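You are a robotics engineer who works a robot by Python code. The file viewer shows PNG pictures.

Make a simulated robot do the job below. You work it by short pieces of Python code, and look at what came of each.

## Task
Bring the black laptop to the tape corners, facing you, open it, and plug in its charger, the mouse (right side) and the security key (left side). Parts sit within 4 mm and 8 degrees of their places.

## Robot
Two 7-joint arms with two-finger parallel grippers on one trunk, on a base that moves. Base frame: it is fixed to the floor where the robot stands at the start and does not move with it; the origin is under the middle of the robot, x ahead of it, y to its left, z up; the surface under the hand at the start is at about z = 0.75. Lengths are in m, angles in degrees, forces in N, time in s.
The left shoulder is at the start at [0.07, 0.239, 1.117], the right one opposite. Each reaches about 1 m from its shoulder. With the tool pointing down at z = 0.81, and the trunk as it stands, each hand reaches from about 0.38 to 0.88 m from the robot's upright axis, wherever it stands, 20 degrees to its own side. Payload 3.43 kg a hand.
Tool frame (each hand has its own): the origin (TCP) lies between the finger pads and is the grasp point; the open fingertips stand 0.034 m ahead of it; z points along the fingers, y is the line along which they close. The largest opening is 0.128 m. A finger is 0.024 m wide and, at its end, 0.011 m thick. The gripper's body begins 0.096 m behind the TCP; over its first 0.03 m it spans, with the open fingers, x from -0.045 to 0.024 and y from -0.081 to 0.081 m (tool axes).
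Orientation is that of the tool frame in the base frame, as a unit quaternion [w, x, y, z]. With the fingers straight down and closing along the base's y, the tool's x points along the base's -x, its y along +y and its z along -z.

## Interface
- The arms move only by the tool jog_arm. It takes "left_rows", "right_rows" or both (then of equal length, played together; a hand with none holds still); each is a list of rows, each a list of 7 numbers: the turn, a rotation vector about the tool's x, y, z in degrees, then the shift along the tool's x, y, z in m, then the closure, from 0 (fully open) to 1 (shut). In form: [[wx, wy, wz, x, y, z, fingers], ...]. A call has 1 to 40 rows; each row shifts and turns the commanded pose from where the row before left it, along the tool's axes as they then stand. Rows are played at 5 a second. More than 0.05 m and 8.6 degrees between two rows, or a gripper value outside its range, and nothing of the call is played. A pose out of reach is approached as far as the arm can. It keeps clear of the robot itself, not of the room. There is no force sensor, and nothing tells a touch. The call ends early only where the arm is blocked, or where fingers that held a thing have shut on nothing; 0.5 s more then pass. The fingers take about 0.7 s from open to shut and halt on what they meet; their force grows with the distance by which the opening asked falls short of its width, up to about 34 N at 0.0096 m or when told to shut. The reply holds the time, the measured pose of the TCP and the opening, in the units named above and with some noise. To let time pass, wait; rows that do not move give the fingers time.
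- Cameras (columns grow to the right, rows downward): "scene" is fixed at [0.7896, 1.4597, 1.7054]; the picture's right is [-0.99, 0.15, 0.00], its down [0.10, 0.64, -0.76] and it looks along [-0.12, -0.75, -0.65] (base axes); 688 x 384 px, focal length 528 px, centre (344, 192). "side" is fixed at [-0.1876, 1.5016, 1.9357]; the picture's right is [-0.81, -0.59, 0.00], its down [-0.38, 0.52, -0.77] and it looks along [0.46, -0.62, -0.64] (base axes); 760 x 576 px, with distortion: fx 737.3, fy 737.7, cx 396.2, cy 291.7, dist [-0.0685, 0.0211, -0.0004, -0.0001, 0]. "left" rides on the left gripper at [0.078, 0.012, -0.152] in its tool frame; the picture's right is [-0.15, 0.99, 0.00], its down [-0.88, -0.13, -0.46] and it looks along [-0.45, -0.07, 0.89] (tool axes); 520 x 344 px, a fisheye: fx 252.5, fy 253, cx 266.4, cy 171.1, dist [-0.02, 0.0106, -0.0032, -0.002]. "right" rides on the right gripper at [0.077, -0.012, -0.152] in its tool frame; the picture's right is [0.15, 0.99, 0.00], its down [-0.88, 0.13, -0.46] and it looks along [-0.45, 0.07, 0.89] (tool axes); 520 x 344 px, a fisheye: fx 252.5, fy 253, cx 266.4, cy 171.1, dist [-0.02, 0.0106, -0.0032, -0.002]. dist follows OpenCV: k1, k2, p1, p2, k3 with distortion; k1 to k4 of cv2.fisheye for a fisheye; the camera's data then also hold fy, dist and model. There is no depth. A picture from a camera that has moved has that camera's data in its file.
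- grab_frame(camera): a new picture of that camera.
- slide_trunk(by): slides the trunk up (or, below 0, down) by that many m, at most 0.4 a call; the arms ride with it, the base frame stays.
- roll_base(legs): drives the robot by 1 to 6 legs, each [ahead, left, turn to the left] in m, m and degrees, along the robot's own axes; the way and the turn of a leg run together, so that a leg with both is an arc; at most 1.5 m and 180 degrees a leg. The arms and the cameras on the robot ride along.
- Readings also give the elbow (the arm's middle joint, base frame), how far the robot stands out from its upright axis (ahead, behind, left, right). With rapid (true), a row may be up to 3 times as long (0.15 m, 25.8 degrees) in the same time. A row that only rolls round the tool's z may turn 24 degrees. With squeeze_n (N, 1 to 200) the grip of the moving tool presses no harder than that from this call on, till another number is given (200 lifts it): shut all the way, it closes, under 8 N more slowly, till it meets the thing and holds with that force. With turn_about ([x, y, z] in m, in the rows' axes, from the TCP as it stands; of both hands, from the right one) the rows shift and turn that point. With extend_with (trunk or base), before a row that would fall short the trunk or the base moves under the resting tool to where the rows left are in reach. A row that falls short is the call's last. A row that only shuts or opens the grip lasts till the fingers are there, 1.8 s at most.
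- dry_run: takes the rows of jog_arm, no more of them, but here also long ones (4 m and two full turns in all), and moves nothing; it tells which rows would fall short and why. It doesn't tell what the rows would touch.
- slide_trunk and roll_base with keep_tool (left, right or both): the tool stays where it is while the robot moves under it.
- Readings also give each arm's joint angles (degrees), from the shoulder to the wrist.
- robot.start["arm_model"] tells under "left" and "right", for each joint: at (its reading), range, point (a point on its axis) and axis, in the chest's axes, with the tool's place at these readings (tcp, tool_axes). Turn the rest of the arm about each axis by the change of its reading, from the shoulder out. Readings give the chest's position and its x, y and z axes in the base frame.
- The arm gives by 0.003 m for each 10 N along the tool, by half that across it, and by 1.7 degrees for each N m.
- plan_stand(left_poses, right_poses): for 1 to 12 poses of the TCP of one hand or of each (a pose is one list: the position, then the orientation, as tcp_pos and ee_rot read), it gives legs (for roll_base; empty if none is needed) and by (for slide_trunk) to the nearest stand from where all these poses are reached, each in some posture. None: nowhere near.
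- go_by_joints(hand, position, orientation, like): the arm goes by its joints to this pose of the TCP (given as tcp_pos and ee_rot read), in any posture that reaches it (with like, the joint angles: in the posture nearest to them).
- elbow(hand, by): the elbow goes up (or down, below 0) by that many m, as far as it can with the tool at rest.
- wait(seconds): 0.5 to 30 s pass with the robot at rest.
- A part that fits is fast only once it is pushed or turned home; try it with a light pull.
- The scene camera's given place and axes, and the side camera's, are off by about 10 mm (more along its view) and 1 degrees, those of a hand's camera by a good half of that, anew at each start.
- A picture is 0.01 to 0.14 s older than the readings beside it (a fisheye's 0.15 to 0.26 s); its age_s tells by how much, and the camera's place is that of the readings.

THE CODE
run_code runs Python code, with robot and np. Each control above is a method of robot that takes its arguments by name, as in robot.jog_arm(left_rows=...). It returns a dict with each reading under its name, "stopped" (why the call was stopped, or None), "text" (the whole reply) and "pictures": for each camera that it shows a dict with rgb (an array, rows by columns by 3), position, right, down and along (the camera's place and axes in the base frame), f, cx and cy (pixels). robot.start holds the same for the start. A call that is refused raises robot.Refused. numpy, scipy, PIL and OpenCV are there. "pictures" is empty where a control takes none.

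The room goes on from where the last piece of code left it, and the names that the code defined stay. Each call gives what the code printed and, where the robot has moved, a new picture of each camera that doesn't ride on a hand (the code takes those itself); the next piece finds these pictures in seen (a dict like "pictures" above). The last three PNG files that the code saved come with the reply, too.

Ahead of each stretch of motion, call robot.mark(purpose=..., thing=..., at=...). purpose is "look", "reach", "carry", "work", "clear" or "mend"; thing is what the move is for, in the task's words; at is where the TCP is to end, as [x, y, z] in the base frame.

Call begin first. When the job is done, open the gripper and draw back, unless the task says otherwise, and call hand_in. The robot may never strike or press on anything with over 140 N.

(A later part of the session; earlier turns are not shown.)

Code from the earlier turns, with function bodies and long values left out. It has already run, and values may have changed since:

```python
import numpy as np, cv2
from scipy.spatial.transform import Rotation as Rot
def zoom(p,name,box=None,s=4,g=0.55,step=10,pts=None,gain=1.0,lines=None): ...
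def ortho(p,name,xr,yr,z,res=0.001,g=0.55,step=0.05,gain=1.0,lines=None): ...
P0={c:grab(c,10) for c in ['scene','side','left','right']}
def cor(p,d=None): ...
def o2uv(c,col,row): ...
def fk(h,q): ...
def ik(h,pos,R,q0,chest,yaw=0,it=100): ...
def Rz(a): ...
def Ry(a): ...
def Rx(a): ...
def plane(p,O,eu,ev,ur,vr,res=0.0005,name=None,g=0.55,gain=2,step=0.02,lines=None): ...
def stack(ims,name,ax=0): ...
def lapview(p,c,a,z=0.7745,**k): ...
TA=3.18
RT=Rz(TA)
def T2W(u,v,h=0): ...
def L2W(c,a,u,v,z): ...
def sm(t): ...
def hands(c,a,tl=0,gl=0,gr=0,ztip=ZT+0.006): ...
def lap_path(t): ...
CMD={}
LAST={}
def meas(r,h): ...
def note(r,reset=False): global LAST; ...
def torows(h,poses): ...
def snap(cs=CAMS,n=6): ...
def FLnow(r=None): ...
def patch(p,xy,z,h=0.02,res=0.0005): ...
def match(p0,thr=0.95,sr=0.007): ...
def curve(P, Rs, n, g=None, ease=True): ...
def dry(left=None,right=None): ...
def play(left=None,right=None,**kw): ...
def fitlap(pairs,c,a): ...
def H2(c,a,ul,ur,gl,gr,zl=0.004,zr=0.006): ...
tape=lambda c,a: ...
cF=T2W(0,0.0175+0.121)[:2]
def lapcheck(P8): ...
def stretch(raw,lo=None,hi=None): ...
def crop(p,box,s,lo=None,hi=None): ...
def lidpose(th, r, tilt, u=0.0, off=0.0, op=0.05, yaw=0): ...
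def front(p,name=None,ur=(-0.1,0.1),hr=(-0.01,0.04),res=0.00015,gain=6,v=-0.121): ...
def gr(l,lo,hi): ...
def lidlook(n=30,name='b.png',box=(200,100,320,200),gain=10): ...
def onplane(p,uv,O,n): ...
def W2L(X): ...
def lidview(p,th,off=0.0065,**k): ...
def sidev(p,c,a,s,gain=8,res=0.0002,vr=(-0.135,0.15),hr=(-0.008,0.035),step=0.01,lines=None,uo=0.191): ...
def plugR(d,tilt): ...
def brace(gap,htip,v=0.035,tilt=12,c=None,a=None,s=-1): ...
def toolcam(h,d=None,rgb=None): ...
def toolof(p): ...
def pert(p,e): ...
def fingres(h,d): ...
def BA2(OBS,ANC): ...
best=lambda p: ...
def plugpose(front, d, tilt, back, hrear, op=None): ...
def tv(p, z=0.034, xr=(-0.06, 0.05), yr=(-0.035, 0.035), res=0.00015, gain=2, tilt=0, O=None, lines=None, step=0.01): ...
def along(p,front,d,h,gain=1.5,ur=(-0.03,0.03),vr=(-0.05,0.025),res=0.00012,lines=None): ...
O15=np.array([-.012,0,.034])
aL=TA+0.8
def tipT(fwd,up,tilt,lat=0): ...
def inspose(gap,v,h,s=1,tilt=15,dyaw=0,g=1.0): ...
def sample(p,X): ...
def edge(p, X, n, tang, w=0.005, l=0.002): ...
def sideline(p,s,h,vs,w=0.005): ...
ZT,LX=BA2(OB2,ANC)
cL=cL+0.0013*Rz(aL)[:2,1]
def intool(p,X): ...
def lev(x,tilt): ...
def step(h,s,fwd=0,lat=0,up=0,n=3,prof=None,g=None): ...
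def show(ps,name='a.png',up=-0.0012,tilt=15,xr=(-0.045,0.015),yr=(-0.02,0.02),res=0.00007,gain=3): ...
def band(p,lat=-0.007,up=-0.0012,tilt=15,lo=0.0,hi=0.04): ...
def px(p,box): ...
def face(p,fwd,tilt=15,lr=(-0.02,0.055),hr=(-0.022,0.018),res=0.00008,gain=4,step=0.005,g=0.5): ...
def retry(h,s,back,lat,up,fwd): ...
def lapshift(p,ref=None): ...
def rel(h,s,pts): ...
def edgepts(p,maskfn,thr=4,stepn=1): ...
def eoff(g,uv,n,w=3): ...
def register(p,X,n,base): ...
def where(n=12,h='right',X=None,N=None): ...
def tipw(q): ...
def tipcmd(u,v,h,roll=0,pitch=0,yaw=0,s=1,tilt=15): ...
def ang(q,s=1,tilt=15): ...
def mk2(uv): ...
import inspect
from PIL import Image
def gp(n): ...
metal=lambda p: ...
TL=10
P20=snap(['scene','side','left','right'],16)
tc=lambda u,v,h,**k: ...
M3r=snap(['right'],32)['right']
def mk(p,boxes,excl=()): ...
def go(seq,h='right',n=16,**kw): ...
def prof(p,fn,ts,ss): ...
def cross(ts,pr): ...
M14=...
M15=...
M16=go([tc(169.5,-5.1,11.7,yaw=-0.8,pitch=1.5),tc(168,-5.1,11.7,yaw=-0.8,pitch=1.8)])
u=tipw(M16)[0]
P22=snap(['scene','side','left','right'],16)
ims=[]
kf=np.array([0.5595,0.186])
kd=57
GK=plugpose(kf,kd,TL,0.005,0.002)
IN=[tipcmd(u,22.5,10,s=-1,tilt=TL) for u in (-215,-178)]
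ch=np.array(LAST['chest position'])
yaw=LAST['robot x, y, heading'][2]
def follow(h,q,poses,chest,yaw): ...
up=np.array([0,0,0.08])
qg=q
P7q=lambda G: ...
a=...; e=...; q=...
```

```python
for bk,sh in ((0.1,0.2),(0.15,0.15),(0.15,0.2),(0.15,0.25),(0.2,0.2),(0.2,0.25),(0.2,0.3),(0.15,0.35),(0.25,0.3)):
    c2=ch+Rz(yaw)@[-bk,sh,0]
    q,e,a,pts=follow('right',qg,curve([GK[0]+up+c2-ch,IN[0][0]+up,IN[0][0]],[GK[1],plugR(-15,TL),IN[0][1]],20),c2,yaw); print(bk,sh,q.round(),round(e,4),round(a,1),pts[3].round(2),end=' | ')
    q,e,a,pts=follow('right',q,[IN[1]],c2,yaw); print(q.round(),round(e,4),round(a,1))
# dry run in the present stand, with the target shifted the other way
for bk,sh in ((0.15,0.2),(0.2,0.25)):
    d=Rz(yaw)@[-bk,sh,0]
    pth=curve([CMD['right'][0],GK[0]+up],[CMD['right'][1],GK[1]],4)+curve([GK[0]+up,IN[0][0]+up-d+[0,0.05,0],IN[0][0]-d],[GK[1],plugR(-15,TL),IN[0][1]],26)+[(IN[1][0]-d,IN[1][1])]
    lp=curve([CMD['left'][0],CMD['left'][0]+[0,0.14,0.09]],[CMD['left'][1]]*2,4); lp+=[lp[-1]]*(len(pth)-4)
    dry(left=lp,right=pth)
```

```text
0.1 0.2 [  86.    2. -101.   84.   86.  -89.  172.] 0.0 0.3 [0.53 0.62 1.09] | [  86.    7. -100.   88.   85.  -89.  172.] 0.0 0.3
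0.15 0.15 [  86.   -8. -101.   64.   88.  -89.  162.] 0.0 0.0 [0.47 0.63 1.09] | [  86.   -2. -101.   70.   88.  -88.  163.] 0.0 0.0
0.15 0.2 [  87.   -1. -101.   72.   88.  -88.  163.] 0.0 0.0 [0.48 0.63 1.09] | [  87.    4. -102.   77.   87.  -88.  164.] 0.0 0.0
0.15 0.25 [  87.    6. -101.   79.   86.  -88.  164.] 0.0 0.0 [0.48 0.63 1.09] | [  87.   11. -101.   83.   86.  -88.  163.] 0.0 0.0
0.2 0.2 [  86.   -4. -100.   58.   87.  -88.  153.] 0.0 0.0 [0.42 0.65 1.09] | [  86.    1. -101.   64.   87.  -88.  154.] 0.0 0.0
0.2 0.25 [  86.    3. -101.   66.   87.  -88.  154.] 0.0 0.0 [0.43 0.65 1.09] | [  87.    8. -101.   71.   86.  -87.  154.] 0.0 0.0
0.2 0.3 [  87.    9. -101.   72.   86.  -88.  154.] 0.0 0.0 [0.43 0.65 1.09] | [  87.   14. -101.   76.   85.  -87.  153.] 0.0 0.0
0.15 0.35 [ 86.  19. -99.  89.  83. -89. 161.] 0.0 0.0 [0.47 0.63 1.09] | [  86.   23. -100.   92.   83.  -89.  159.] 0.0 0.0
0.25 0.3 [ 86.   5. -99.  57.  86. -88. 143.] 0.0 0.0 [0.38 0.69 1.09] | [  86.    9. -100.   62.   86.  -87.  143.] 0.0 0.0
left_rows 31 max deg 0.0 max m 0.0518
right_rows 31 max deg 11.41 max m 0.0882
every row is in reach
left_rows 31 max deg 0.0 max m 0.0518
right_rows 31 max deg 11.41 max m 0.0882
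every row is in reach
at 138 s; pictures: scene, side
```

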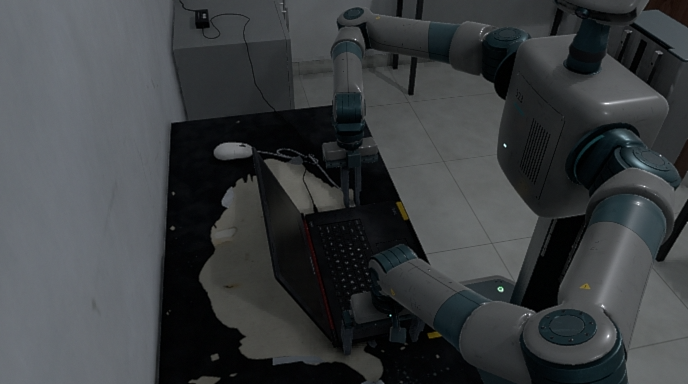

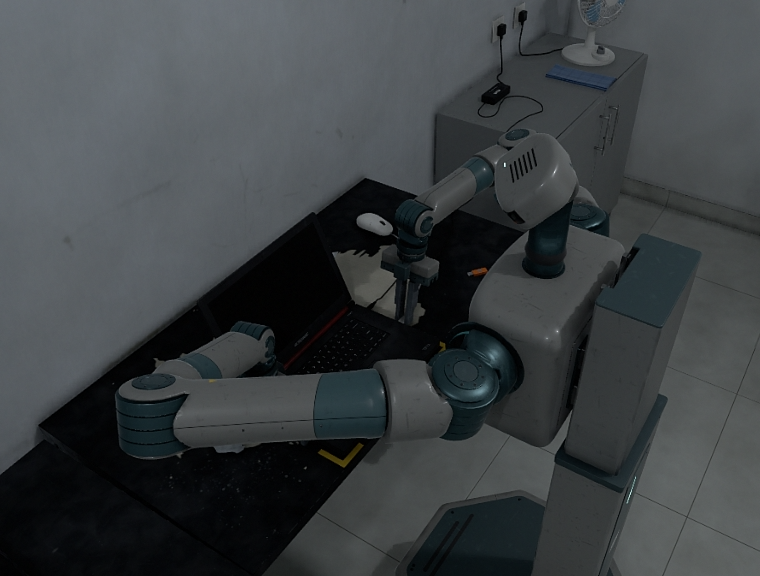

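```python
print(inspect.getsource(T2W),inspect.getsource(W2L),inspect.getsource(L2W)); print(cF,cL,TA,aL,RT)
ims=[]
for z in (0.0,0.0025,0.0185):
    row=[]
    for p,ur in ((P22['left'],(-0.225,-0.155)),(P22['right'],(0.155,0.225)),(M3r,(0.155,0.225))):
        row.append(plane(cor(p),np.r_[cF,ZT+z],-RT[:,1],RT[:,0],ur,(-0.16,-0.10),res=0.00014,gain=4,step=0.01)[1])
    ims.append(np.concatenate([x[:428,:500] for x in row],1))
stack(ims,'a.png')
```

```text
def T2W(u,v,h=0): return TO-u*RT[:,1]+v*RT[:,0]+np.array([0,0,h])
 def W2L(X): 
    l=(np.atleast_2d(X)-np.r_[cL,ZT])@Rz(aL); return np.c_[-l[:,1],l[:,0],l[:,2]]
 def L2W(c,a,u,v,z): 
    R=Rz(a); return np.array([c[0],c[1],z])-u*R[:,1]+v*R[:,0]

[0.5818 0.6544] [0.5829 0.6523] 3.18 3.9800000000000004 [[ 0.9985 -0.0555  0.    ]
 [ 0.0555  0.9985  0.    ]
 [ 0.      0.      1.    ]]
at 138 s; pictures: a.png
```

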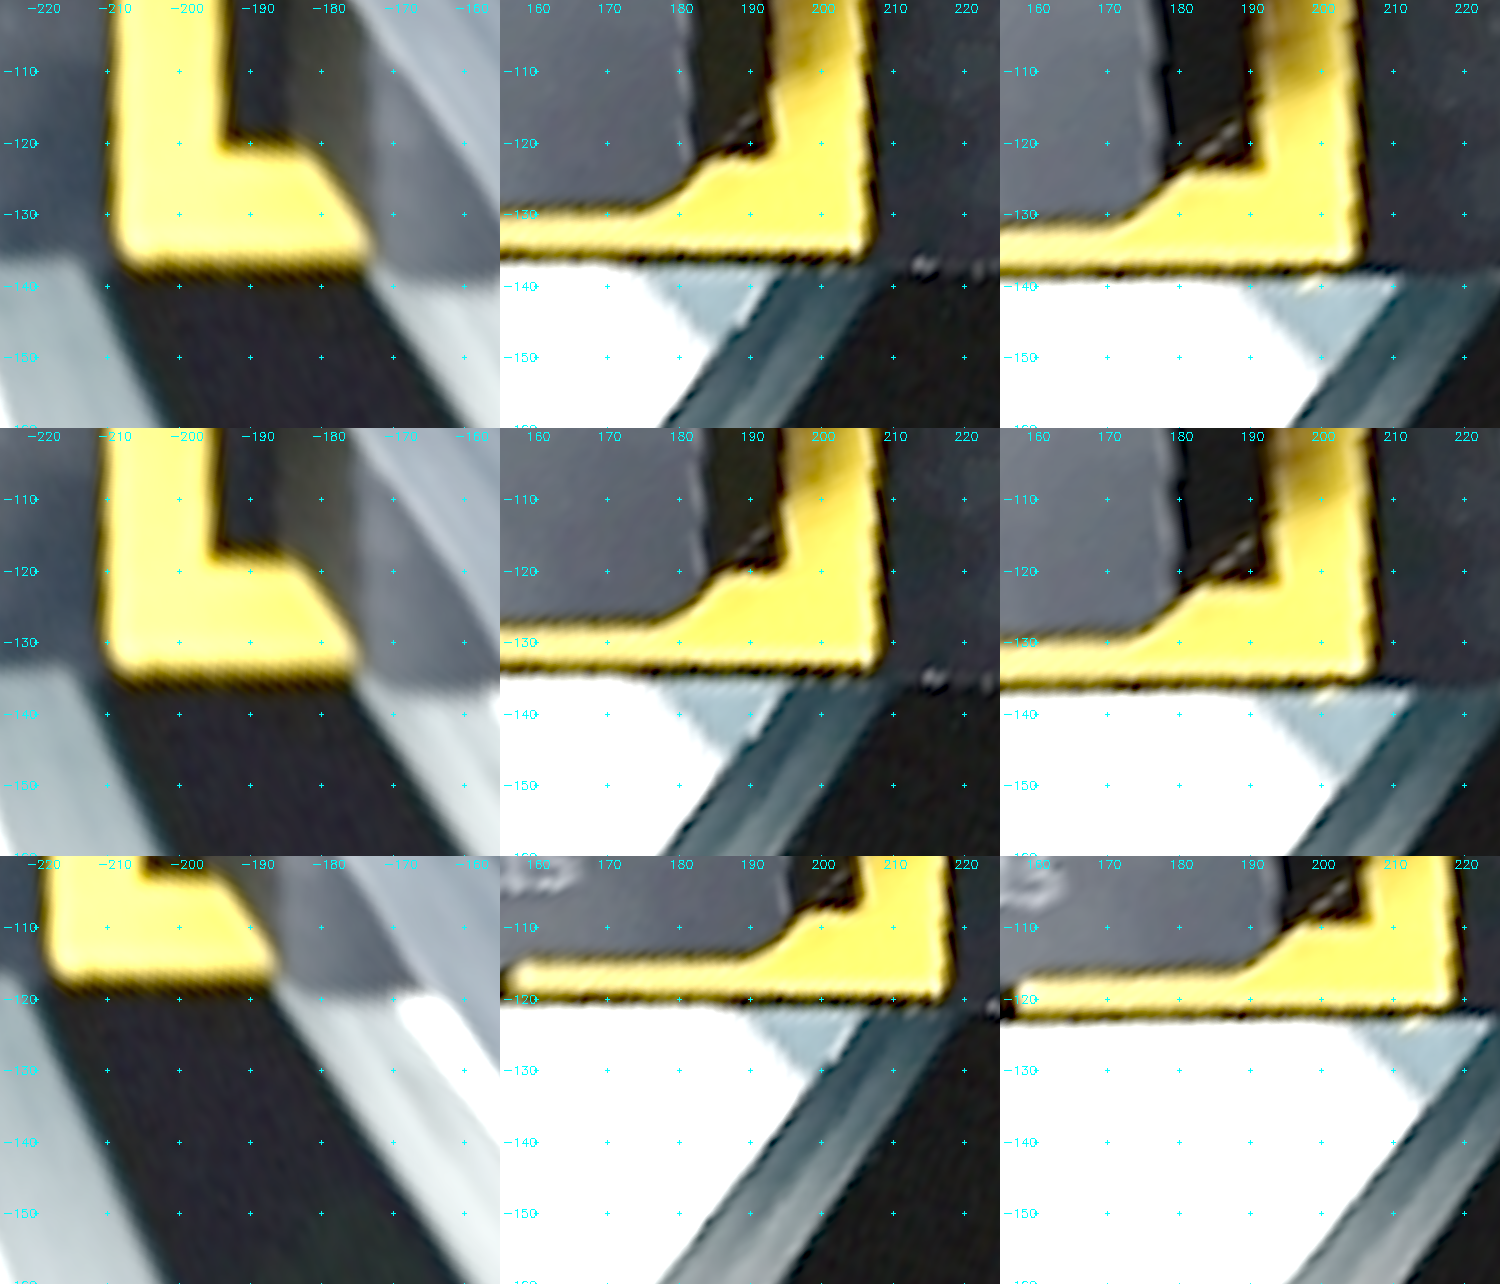

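```python
def gapR(p):
    # deck edges against the tape's outer edges, at the front right corner
    c=cor(p); W=lambda u,v,z: np.r_[cF,ZT+z]-u/1000*RT[:,1]+v/1000*RT[:,0]
    def e(fn,ts,ss): return cross(ts,sample(c,np.array([[fn(t,s) for s in ss] for t in ts])).mean(1))
    tu=e(lambda t,s:W(t,s,0),np.arange(200,213,.1),np.linspace(-130,-112,9)); tv_=e(lambda t,s:W(s,t,0),np.arange(-143,-131,.1),np.linspace(196,203,5))
    du=e(lambda t,s:W(t,s,.018),np.arange(186,198,.1),np.linspace(-105,-85,9)); dv=e(lambda t,s:W(s,t,.018),np.arange(-119,-110,.1),np.linspace(165,183,9))
    print('right gap %.1f front gap %.1f'%(tu-14.5-du,dv-tv_-14.5),tu,tv_,du,dv)
gapR(P22['right']); gapR(M3r)
g0=1-0.032/0.128
n0=tc(176.5,-5.1,11.5,yaw=-0.4)
robot.mark(purpose='clear',thing='mouse plug',at=[float(x) for x in n0[0]])
r=play(right=[n0+(1.0,),n0+(g0,)])
pl,Rl=CMD['left']; park=pl+[-0.01,0.07,0.07]
robot.mark(purpose='work',thing='laptop',at=[float(x) for x in tc(168,-5.1,11)[0]])
lp=curve([pl,pl+[0,0.045,0.0],park],[Rl,Rl],6)
rp=[tc(u,-5.1,11.0,yaw=-0.9,pitch=pt) for u,pt in ((175.5,0),(173,0),(170,0.1),(166.5,0.6),(163.5,1.2),(161.5,1.6))]
r=play(left=lp,right=rp)
M18=where(16); ang(M18,tilt=TL); gapR(M18); lapshift(snap(['scene'],12)['scene'],P22['scene'])
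zoom(M18,'a.png',(100,90,440,260),s=4,gain=2.5,step=20)
```

```text
right gap -3.4 front gap 1.7 205.73 -134.77 194.58 -118.61
right gap -3.3 front gap 4.3 203.96 -136.41 192.72 -117.58
left [0.6049 0.8628 0.7898] err mm [-0.5  2.2 -0.1] deg [0.13 0.04 0.88] open 0.1281 [ 103.   48. -124.  124.   85.  -58.  -15.]
right [0.5927 0.4403 0.7937] err mm [ 0.4 -0.2 -0.6] deg [-0.34  0.05  0.33] open 0.032 [ 80.  53. -95. 131.  79. -74. -12.]
t 138.6 stopped None base [0.1309, 0.6128, 3.6] chest [0.136, 0.6135, 1.122]
left [0.5942 0.9309 0.8609] err mm [-1.2  0.3  1. ] deg [-0.19 -0.01  0.23] open 0.1281 [ 112.   59. -123.  126.   95.  -65.  -29.]
right [0.5919 0.4484 0.7915] err mm [ 0.9 -6.1 -1.3] deg [-0.97  0.05  0.19] open 0.032 [ 80.  52. -95. 131.  78. -74. -11.]
t 141.4 stopped None base [0.1309, 0.6127, 3.6] chest [0.1357, 0.6116, 1.1205]
tip u,v,h [167.3   -7.17   9.36] cmd [161.5  -5.1  11. ] res 0.19 661
roll,pitch(down),yaw [ 0.18 -0.58  0.29]
right gap 1.7 front gap 3.3 204.04 -136.35 187.8 -118.59
cc 0.76 du -3.8 dv -0.1 dyaw -0.42
at 141 s; pictures: scene, side, a.png
```

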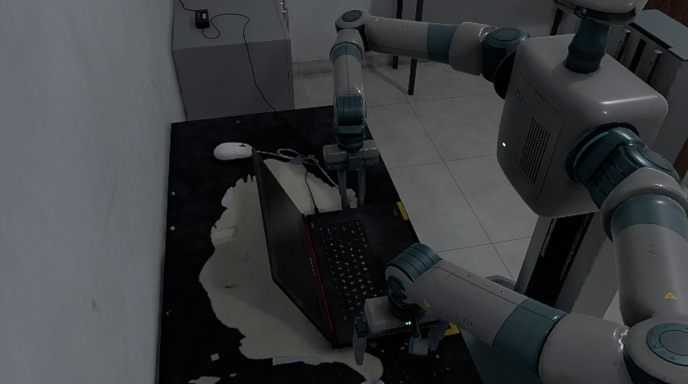

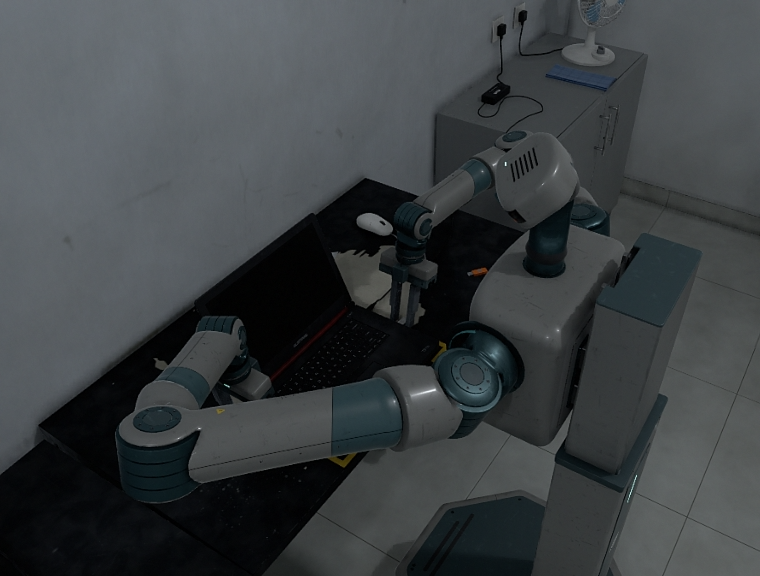

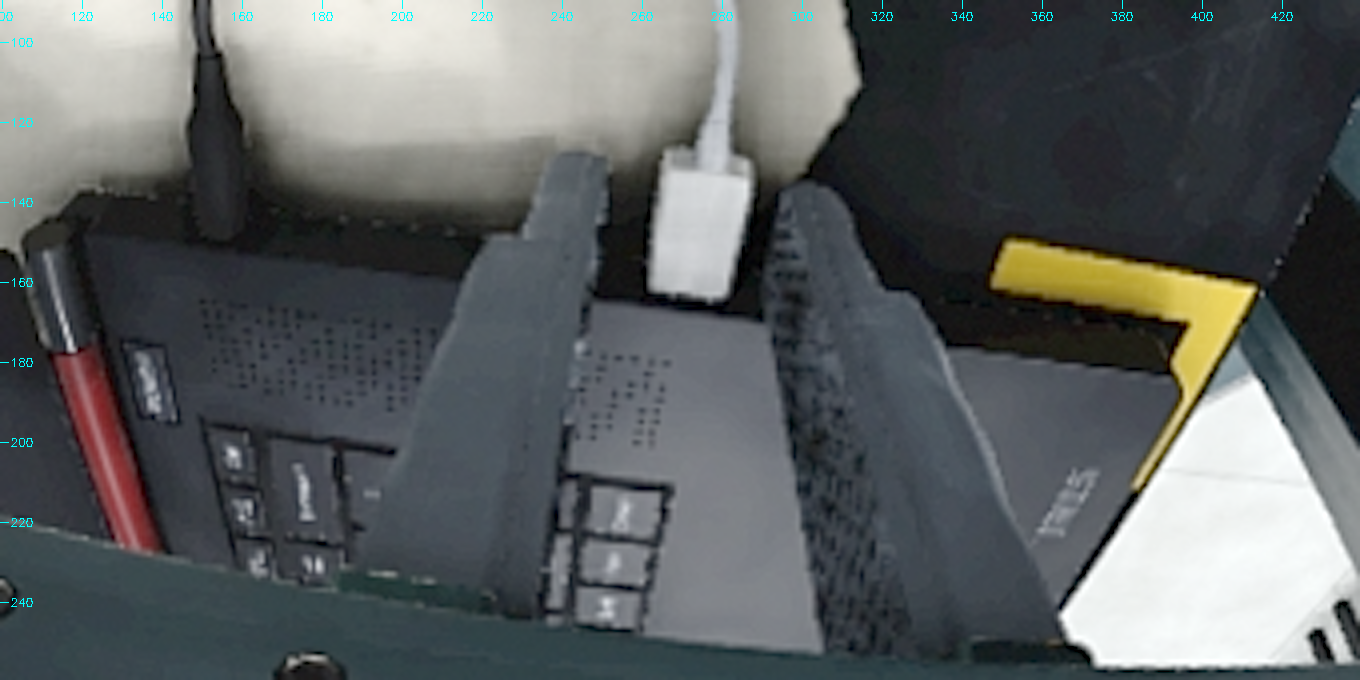

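```python
P23=snap(['scene','side','left'],24)
cL_old,aL_old=cL.copy(),aL
cL=cL+0.0040*Rz(aL)[:2,1]; aL=TA+0.55
IN=[tipcmd(u,22.5,10,s=-1,tilt=TL) for u in (-215,-178)]
B=brace(0.0,0.008,v=0.015,tilt=8,c=cL,a=aL,s=1)
pr,Rr=CMD['right']; parkR=pr+[0.01,-0.22,0.075]
for bk,sh in ((0.05,0.33),(0.1,0.33),(0.1,0.38),(0.12,0.42),(0.15,0.4)):
    c2=ch+Rz(yaw)@[-bk,-sh,0]
    q,e,a,pts=follow('left',LAST['left_joint angles'],curve([CMD['left'][0]+c2-ch,GK[0]+up,GK[0]],[CMD['left'][1],plugR(-15,TL),GK[1]],20),c2,yaw); print(bk,sh,'grasp',q.round(),round(e,4),pts[3].round(2),end=' ')
    q,e,a,pts=follow('left',q,curve([GK[0]+up,IN[0][0]+up,IN[1][0]],[GK[1],plugR(-15,TL),IN[0][1]],20),c2,yaw); print('ins',q.round(),round(e,4),end=' ')
    q,e,a,pts=follow('right',LAST['right_joint angles'],curve([parkR+c2-ch,B[0]],[Rr,B[1]],10),c2,yaw); print('brace',q.round(),round(e,4))
im=sidev(cor(P23['left']),cL,aL,-1,gain=5,res=0.0001,vr=(-0.05,0.09),hr=(-0.005,0.03),uo=0.1903)
im0=sidev(cor(P22['left']),cL_old,aL_old,-1,gain=5,res=0.0001,vr=(-0.05,0.09),hr=(-0.005,0.03),uo=0.1903)
stack([im,im0],'a.png')
```

```text
0.05 0.33 grasp [ 83.  -7. -99. 100.  78. -92. 162.] 0.0 [0.58 0.46 1.07] ins [ 81.  77. -94.  90.  98. -75. -78.] 0.0 brace [ 81.   3. -95.  94.  81. -77.   2.] 0.0
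0.1 0.33 grasp [  85.   -6. -100.   93.   80.  -89.  154.] 0.0 [0.53 0.47 1.08] ins [ 81.  70. -93.  81.  99. -77. -81.] 0.0 brace [ 82.   2. -95.  84.  83. -77.  -7.] 0.0
0.1 0.38 grasp [  85.    0. -101.  101.   79.  -89.  155.] 0.0 [0.54 0.47 1.08] ins [ 80.  70. -92.  72. 101. -78. -90.] 0.0 brace [ 81.  -5. -94.  77.  84. -77.  -8.] 0.0
0.12 0.42 grasp [  85.    6. -101.  103.   78.  -89.  152.] 0.0 [0.52 0.46 1.08] ins [ 80.  66. -91.  59. 102. -81. -99.] 0.0 brace [ 81. -11. -94.  64.  85. -77. -14.] 0.0
0.15 0.4 grasp [  86.    3. -101.   95.   79.  -87.  147.] 0.0 [0.49 0.46 1.09] ins [ 80.  62. -90.  55. 101. -81. -98.] 0.0 brace [ 81. -10. -93.  61.  86. -77. -19.] 0.0
at 141 s; pictures: a.png
```

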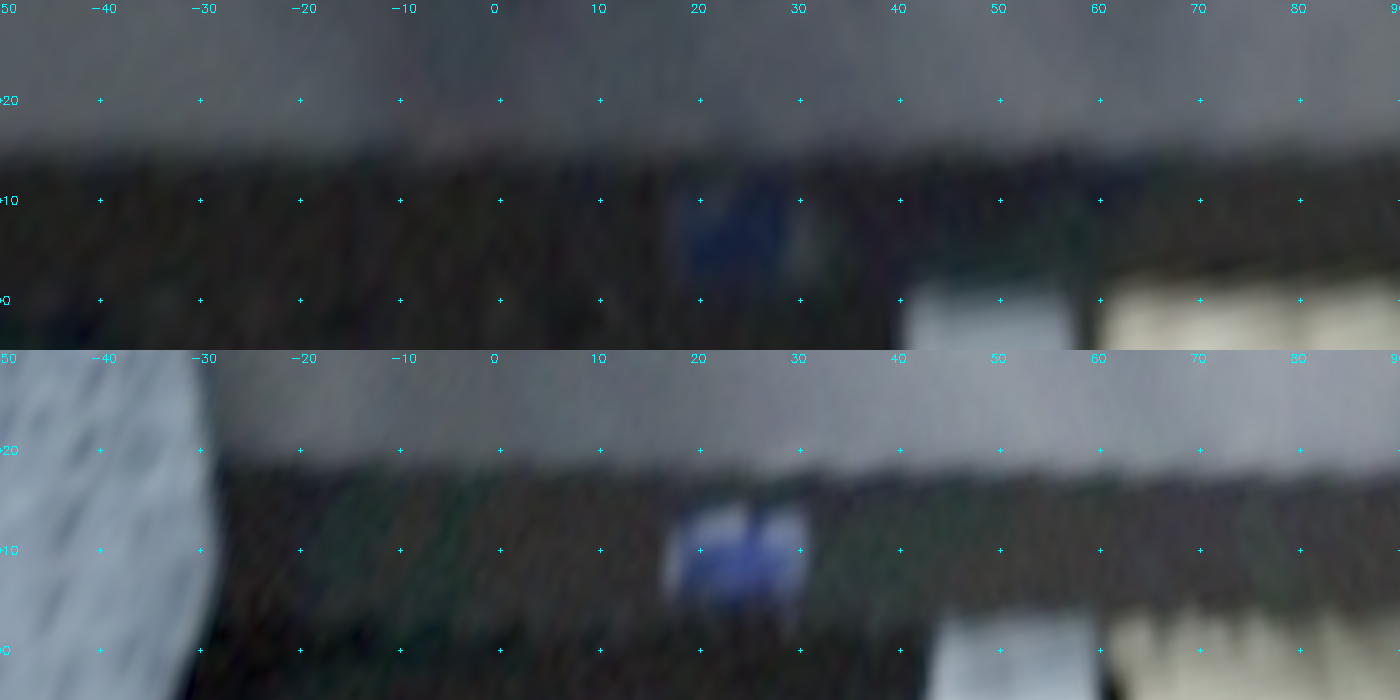

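```python
d=Rz(yaw)@[-0.09,-0.35,0]
rp=curve([pr,pr+[0,-0.05,0.02],pr+[0,-0.05,0.09],parkR],[Rr,plugR(aL+90,8)],9,g=(g0,g0))
lp=[CMD['left']]*3+curve([CMD['left'][0],GK[0]+up-d,GK[0]-d],[CMD['left'][1],plugR(-15,TL),GK[1]],14)+curve([GK[0]-d,GK[0]+up-d,IN[0][0]+up-d+[0,0.05,0],IN[1][0]-d],[GK[1],plugR(-15,TL),IN[0][1]],18)
rr=[x[:2] for x in rp[2::3]]+[rp[-1][:2]]*(14+4)+curve([parkR,B[0]-d+up,B[0]-d],[rp[-1][1],B[1]],14)
dry(left=lp,right=rr)
for q_ in rp: print(np.round(W2L(q_[0]+q_[1]@O15)[0]*1000),end=' ')
```

```text
left_rows 35 max deg 13.56 max m 0.0825
right_rows 35 max deg 1.57 max m 0.1094
every row is in reach
[192.  -5.  17.] [205.  -6.  26.] [219.  -7.  39.] [238.  -7.  55.] [263.  -8.  71.] [296.  -8.  82.] [336.  -9.  88.] [376.  -9.  89.] [405.  -9.  87.]
at 141 s; pictures: scene, side
```

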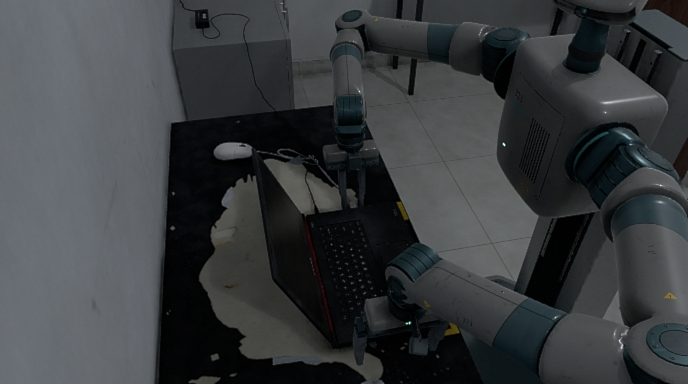

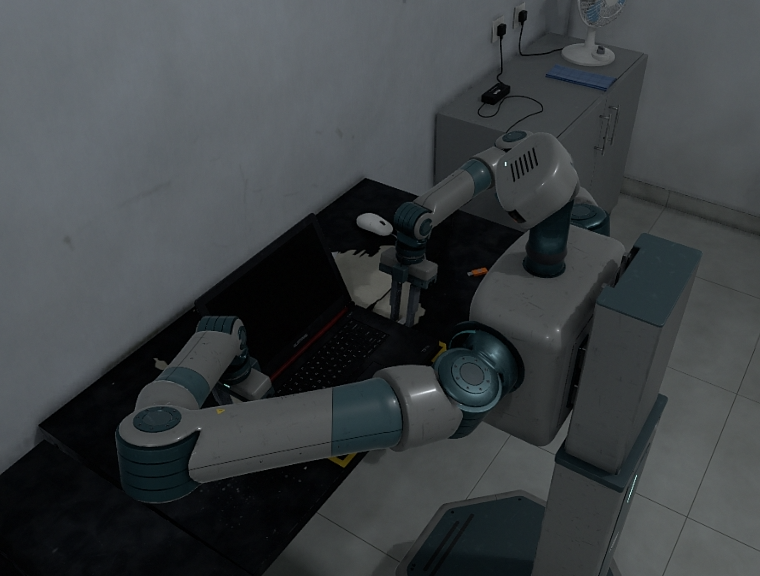

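```python
robot.mark(purpose='clear',thing='laptop',at=[float(x) for x in parkR])
r=play(right=rp)
P24=snap(['scene','side','right'],12)
robot.mark(purpose='reach',thing='security key',at=[float(x) for x in GK[0]])
r=robot.roll_base(legs=[[-0.09,-0.35,0]]); note(r,True)
P25=snap(['scene','side','left','right'],12)
zoom(P24['right'],'a.png',None,s=3,gain=2.5,step=40)
zoom(P25['left'],'b.png',None,s=3,gain=2.5,step=40)
stack([along(cor(p),kf,kd,0.008,gain=1.5) for p in (P24['right'],P25['right'],P0['right'])],'c.png',1)
```

```text
left [0.5942 0.9311 0.8603] err mm [-1.2  0.5  0.4] deg [-0.19 -0.01  0.23] open 0.1281 [ 112.   59. -123.  125.   95.  -65.  -29.]
right [0.6006 0.2321 0.8673] err mm [-0.4 -2.4 -0.5] deg [ 0.03 -0.03  0.17] open 0.032 [ 85.  79. -88. 124.  93. -82. -46.]
t 143.8 stopped None base [0.1309, 0.6127, 3.6] chest [0.1366, 0.6124, 1.1217]
left [0.5257 0.582  0.8605] err mm [0. 0. 0.] deg [0. 0. 0.] open 0.1281 [ 112.   59. -123.  126.   95.  -65.  -29.]
right [ 0.5343 -0.1156  0.8667] err mm [0. 0. 0.] deg [0. 0. 0.] open 0.032 [ 85.  79. -88. 124.  93. -83. -46.]
t 146.5 stopped None base [0.066, 0.2645, 3.4] chest [0.0664, 0.2639, 1.1217]
at 147 s; pictures: scene, side, a.png, b.png, c.png
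```

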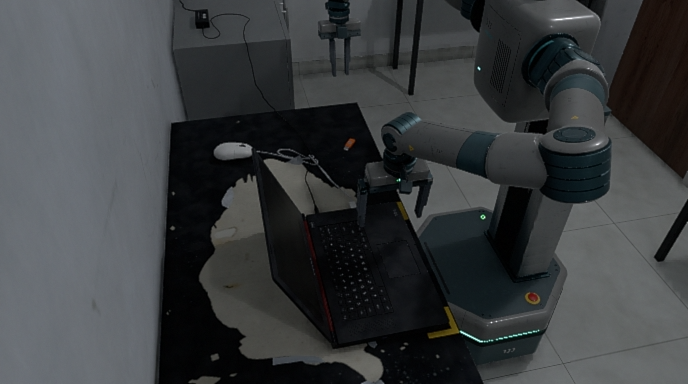

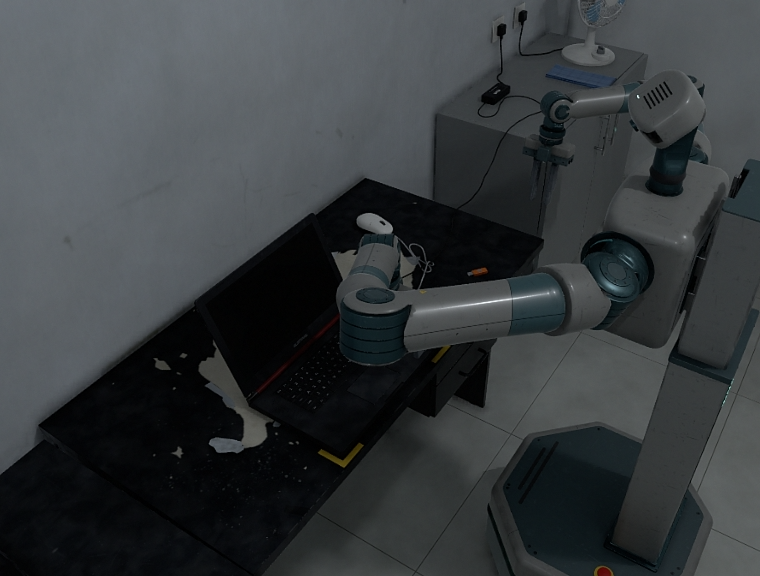

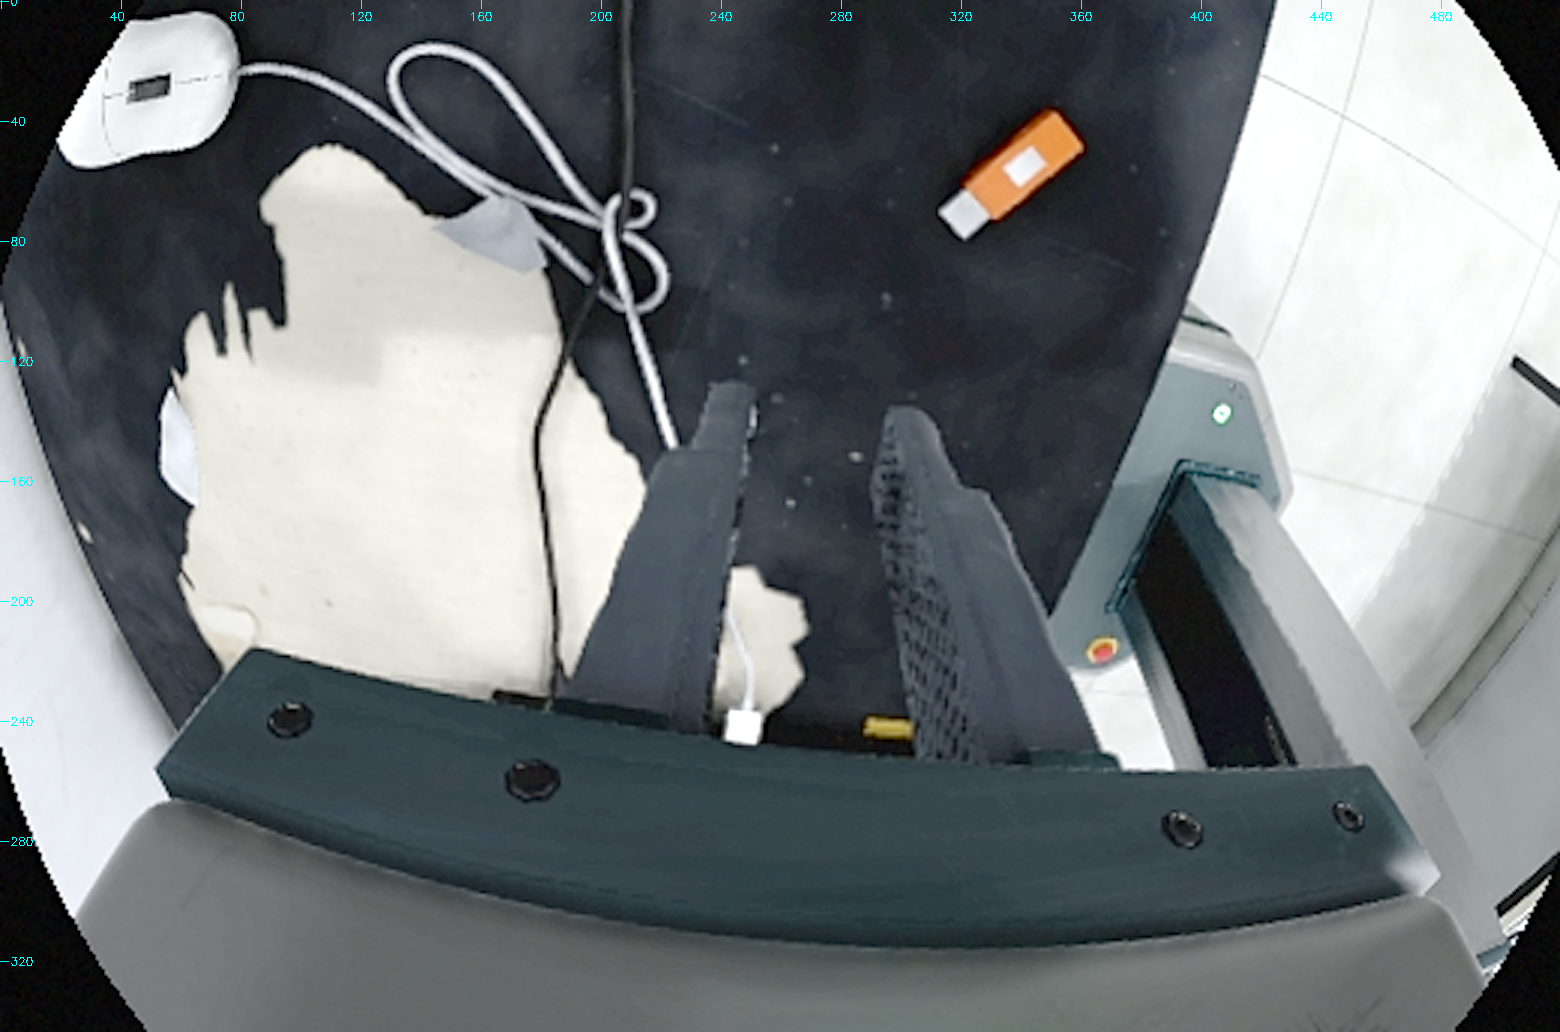

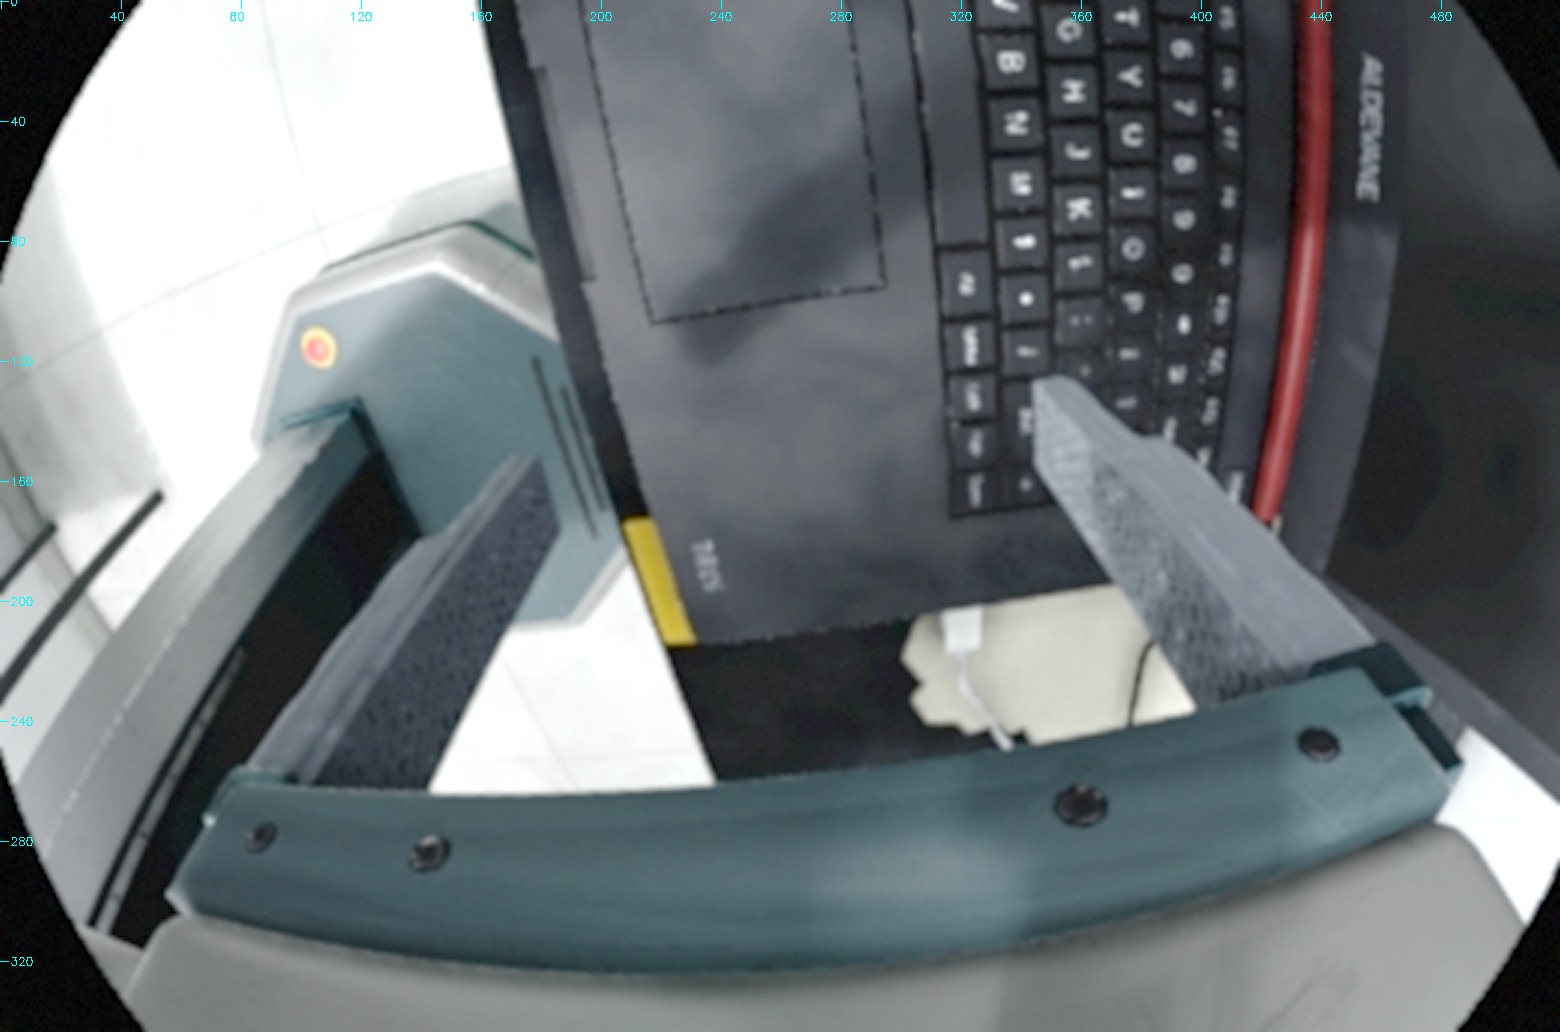

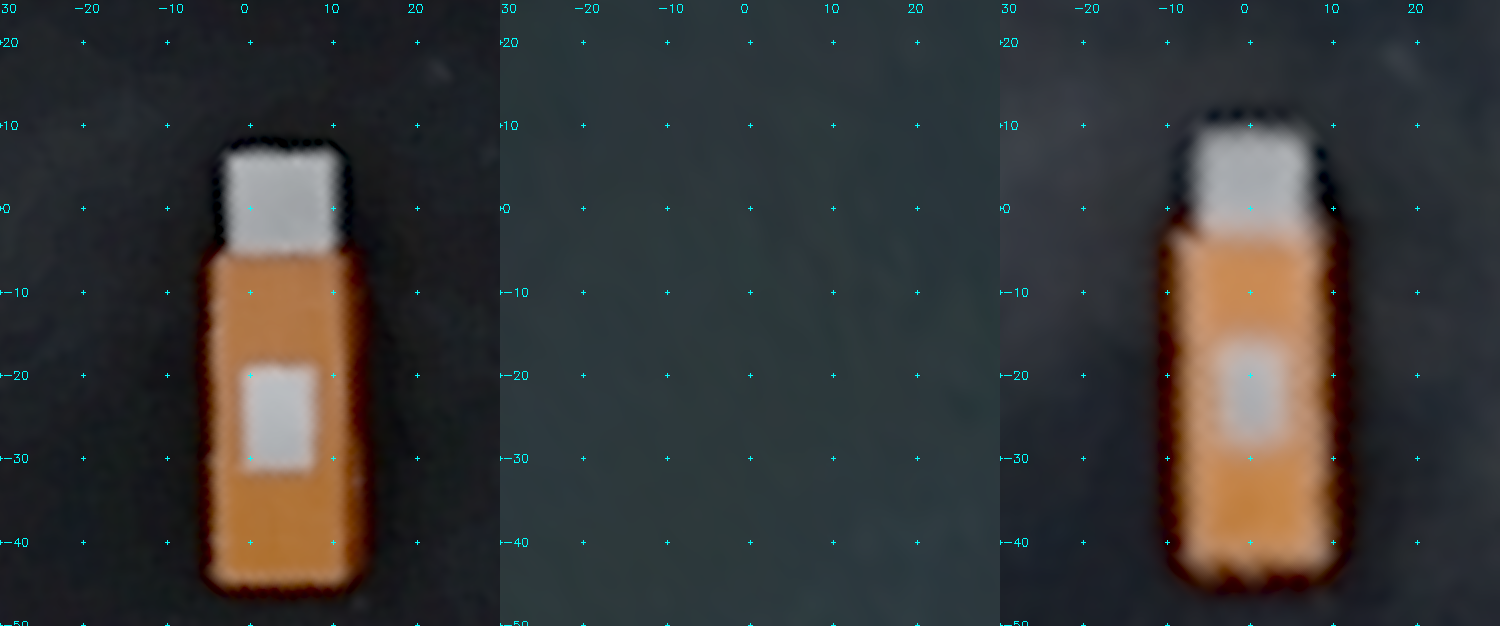

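```python
kf=kf+(Rz(kd)@[-0.0043,-0.0025,0])[:2]; kd=57.2
GK=plugpose(kf,kd,TL,0.005,0.002); gk=1-0.036/0.128
pre=GK[0]-GK[1][:,2]*0.033
pl,Rl=CMD['left']
lp=curve([pl,pl+[0.0,-0.15,0.01],pre+[0,0.05,0.05],pre],[Rl,plugR(-15,TL),GK[1]],23,g=(0,gk))
dry(left=lp)
r=play(left=lp)
K0=snap(['left'],24)['left']
stack([along(cor(K0),kf,kd,0.008,gain=1.0)],'a.png',1)
zoom(K0,'b.png',(180,60,360,220),s=6,gain=1.2,g=0.7,step=20)
```

```text
left_rows 23 max deg 8.28 max m 0.0288
every row is in reach
left [0.5457 0.1578 0.8193] err mm [1.9 0.7 0.3] deg [-0.05 -0.1   0.14] open 0.0351 [  99.   -8. -110.   98.   92.  -77.  158.]
right [ 0.5346 -0.1154  0.8666] err mm [ 0.3  0.2 -0.1] deg [0. 0. 0.] open 0.032 [ 86.  79. -88. 124.  93. -83. -46.]
t 151.7 stopped None base [0.066, 0.2646, 3.4] chest [0.0688, 0.2606, 1.1191]
at 152 s; pictures: scene, side, a.png, b.png
```

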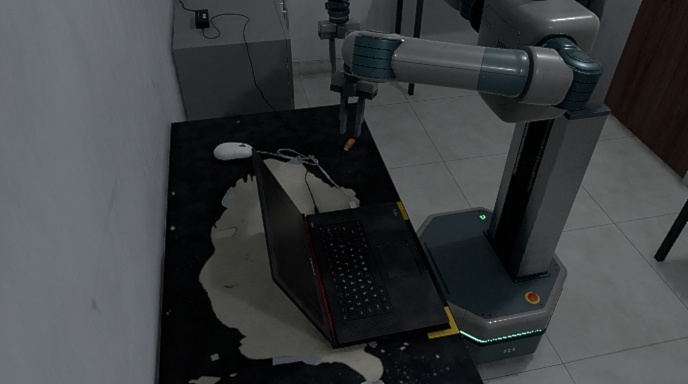

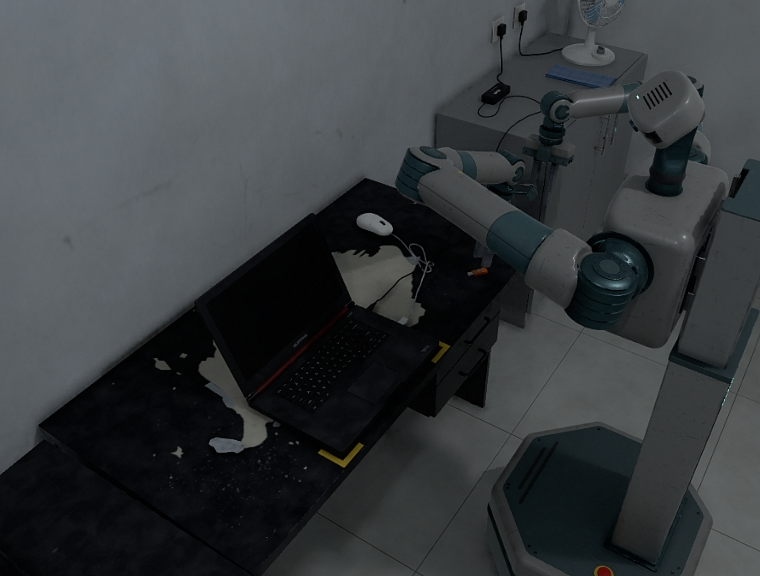

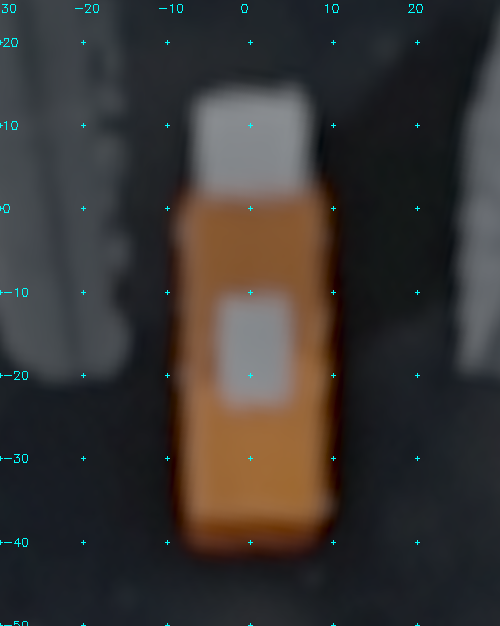

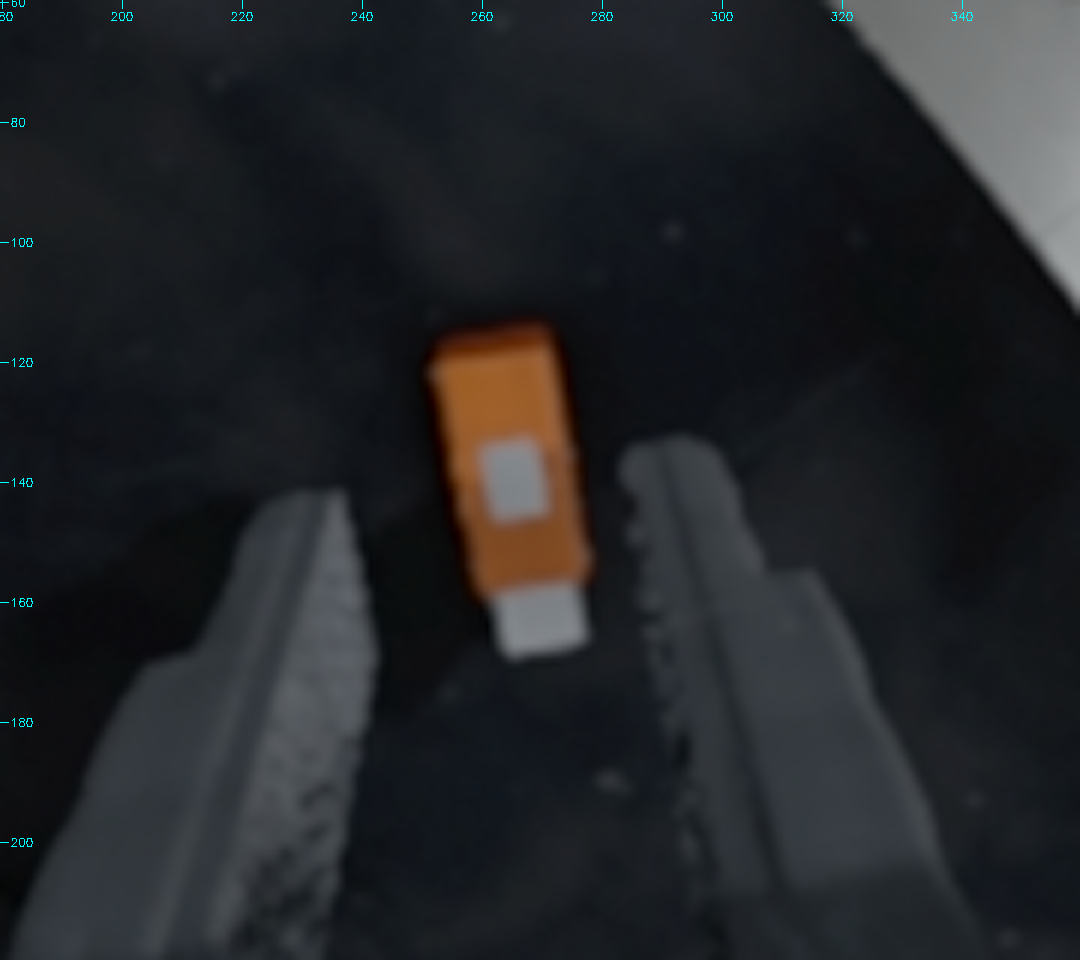

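```python
kf=kf+(Rz(kd)@[0.0018,-0.0004,0])[:2]; kd=57.5
GK=plugpose(kf,kd,TL,0.006,0.002)
Gc=(GK[0]+[-0.0012,-0.0004,-0.0002],GK[1])
r=play(left=curve([CMD['left'][0],Gc[0]],[CMD['left'][1],Gc[1]],4,g=(gk,1-0.030/0.128)))
K1=snap(['left'],32)['left']
for t,R in (toolof(K1),meas(r,'left')): print('rear corner h',(t+R@[0.012,0,0.034])[2]-ZT)
show([K1],'b.png',up=0.002,tilt=TL,xr=(-0.025,0.045),gain=1)
```

```text
left [0.5468 0.1622 0.7858] err mm [ 0.2  0.3 -0.5] deg [ 0.15  0.01 -0.14] open 0.0287 [  96.   -9. -113.   97.   90.  -75.  159.]
right [ 0.5345 -0.1155  0.8665] err mm [ 0.2  0.1 -0.2] deg [0.16 0.17 0.01] open 0.032 [ 86.  79. -88. 124.  93. -83. -46.]
t 153.1 stopped None base [0.066, 0.2646, 3.4] chest [0.0682, 0.2613, 1.1217]
rear corner h 0.001241442397453163
rear corner h 0.0013180704894977247
at 153 s; pictures: scene, side, b.png
```

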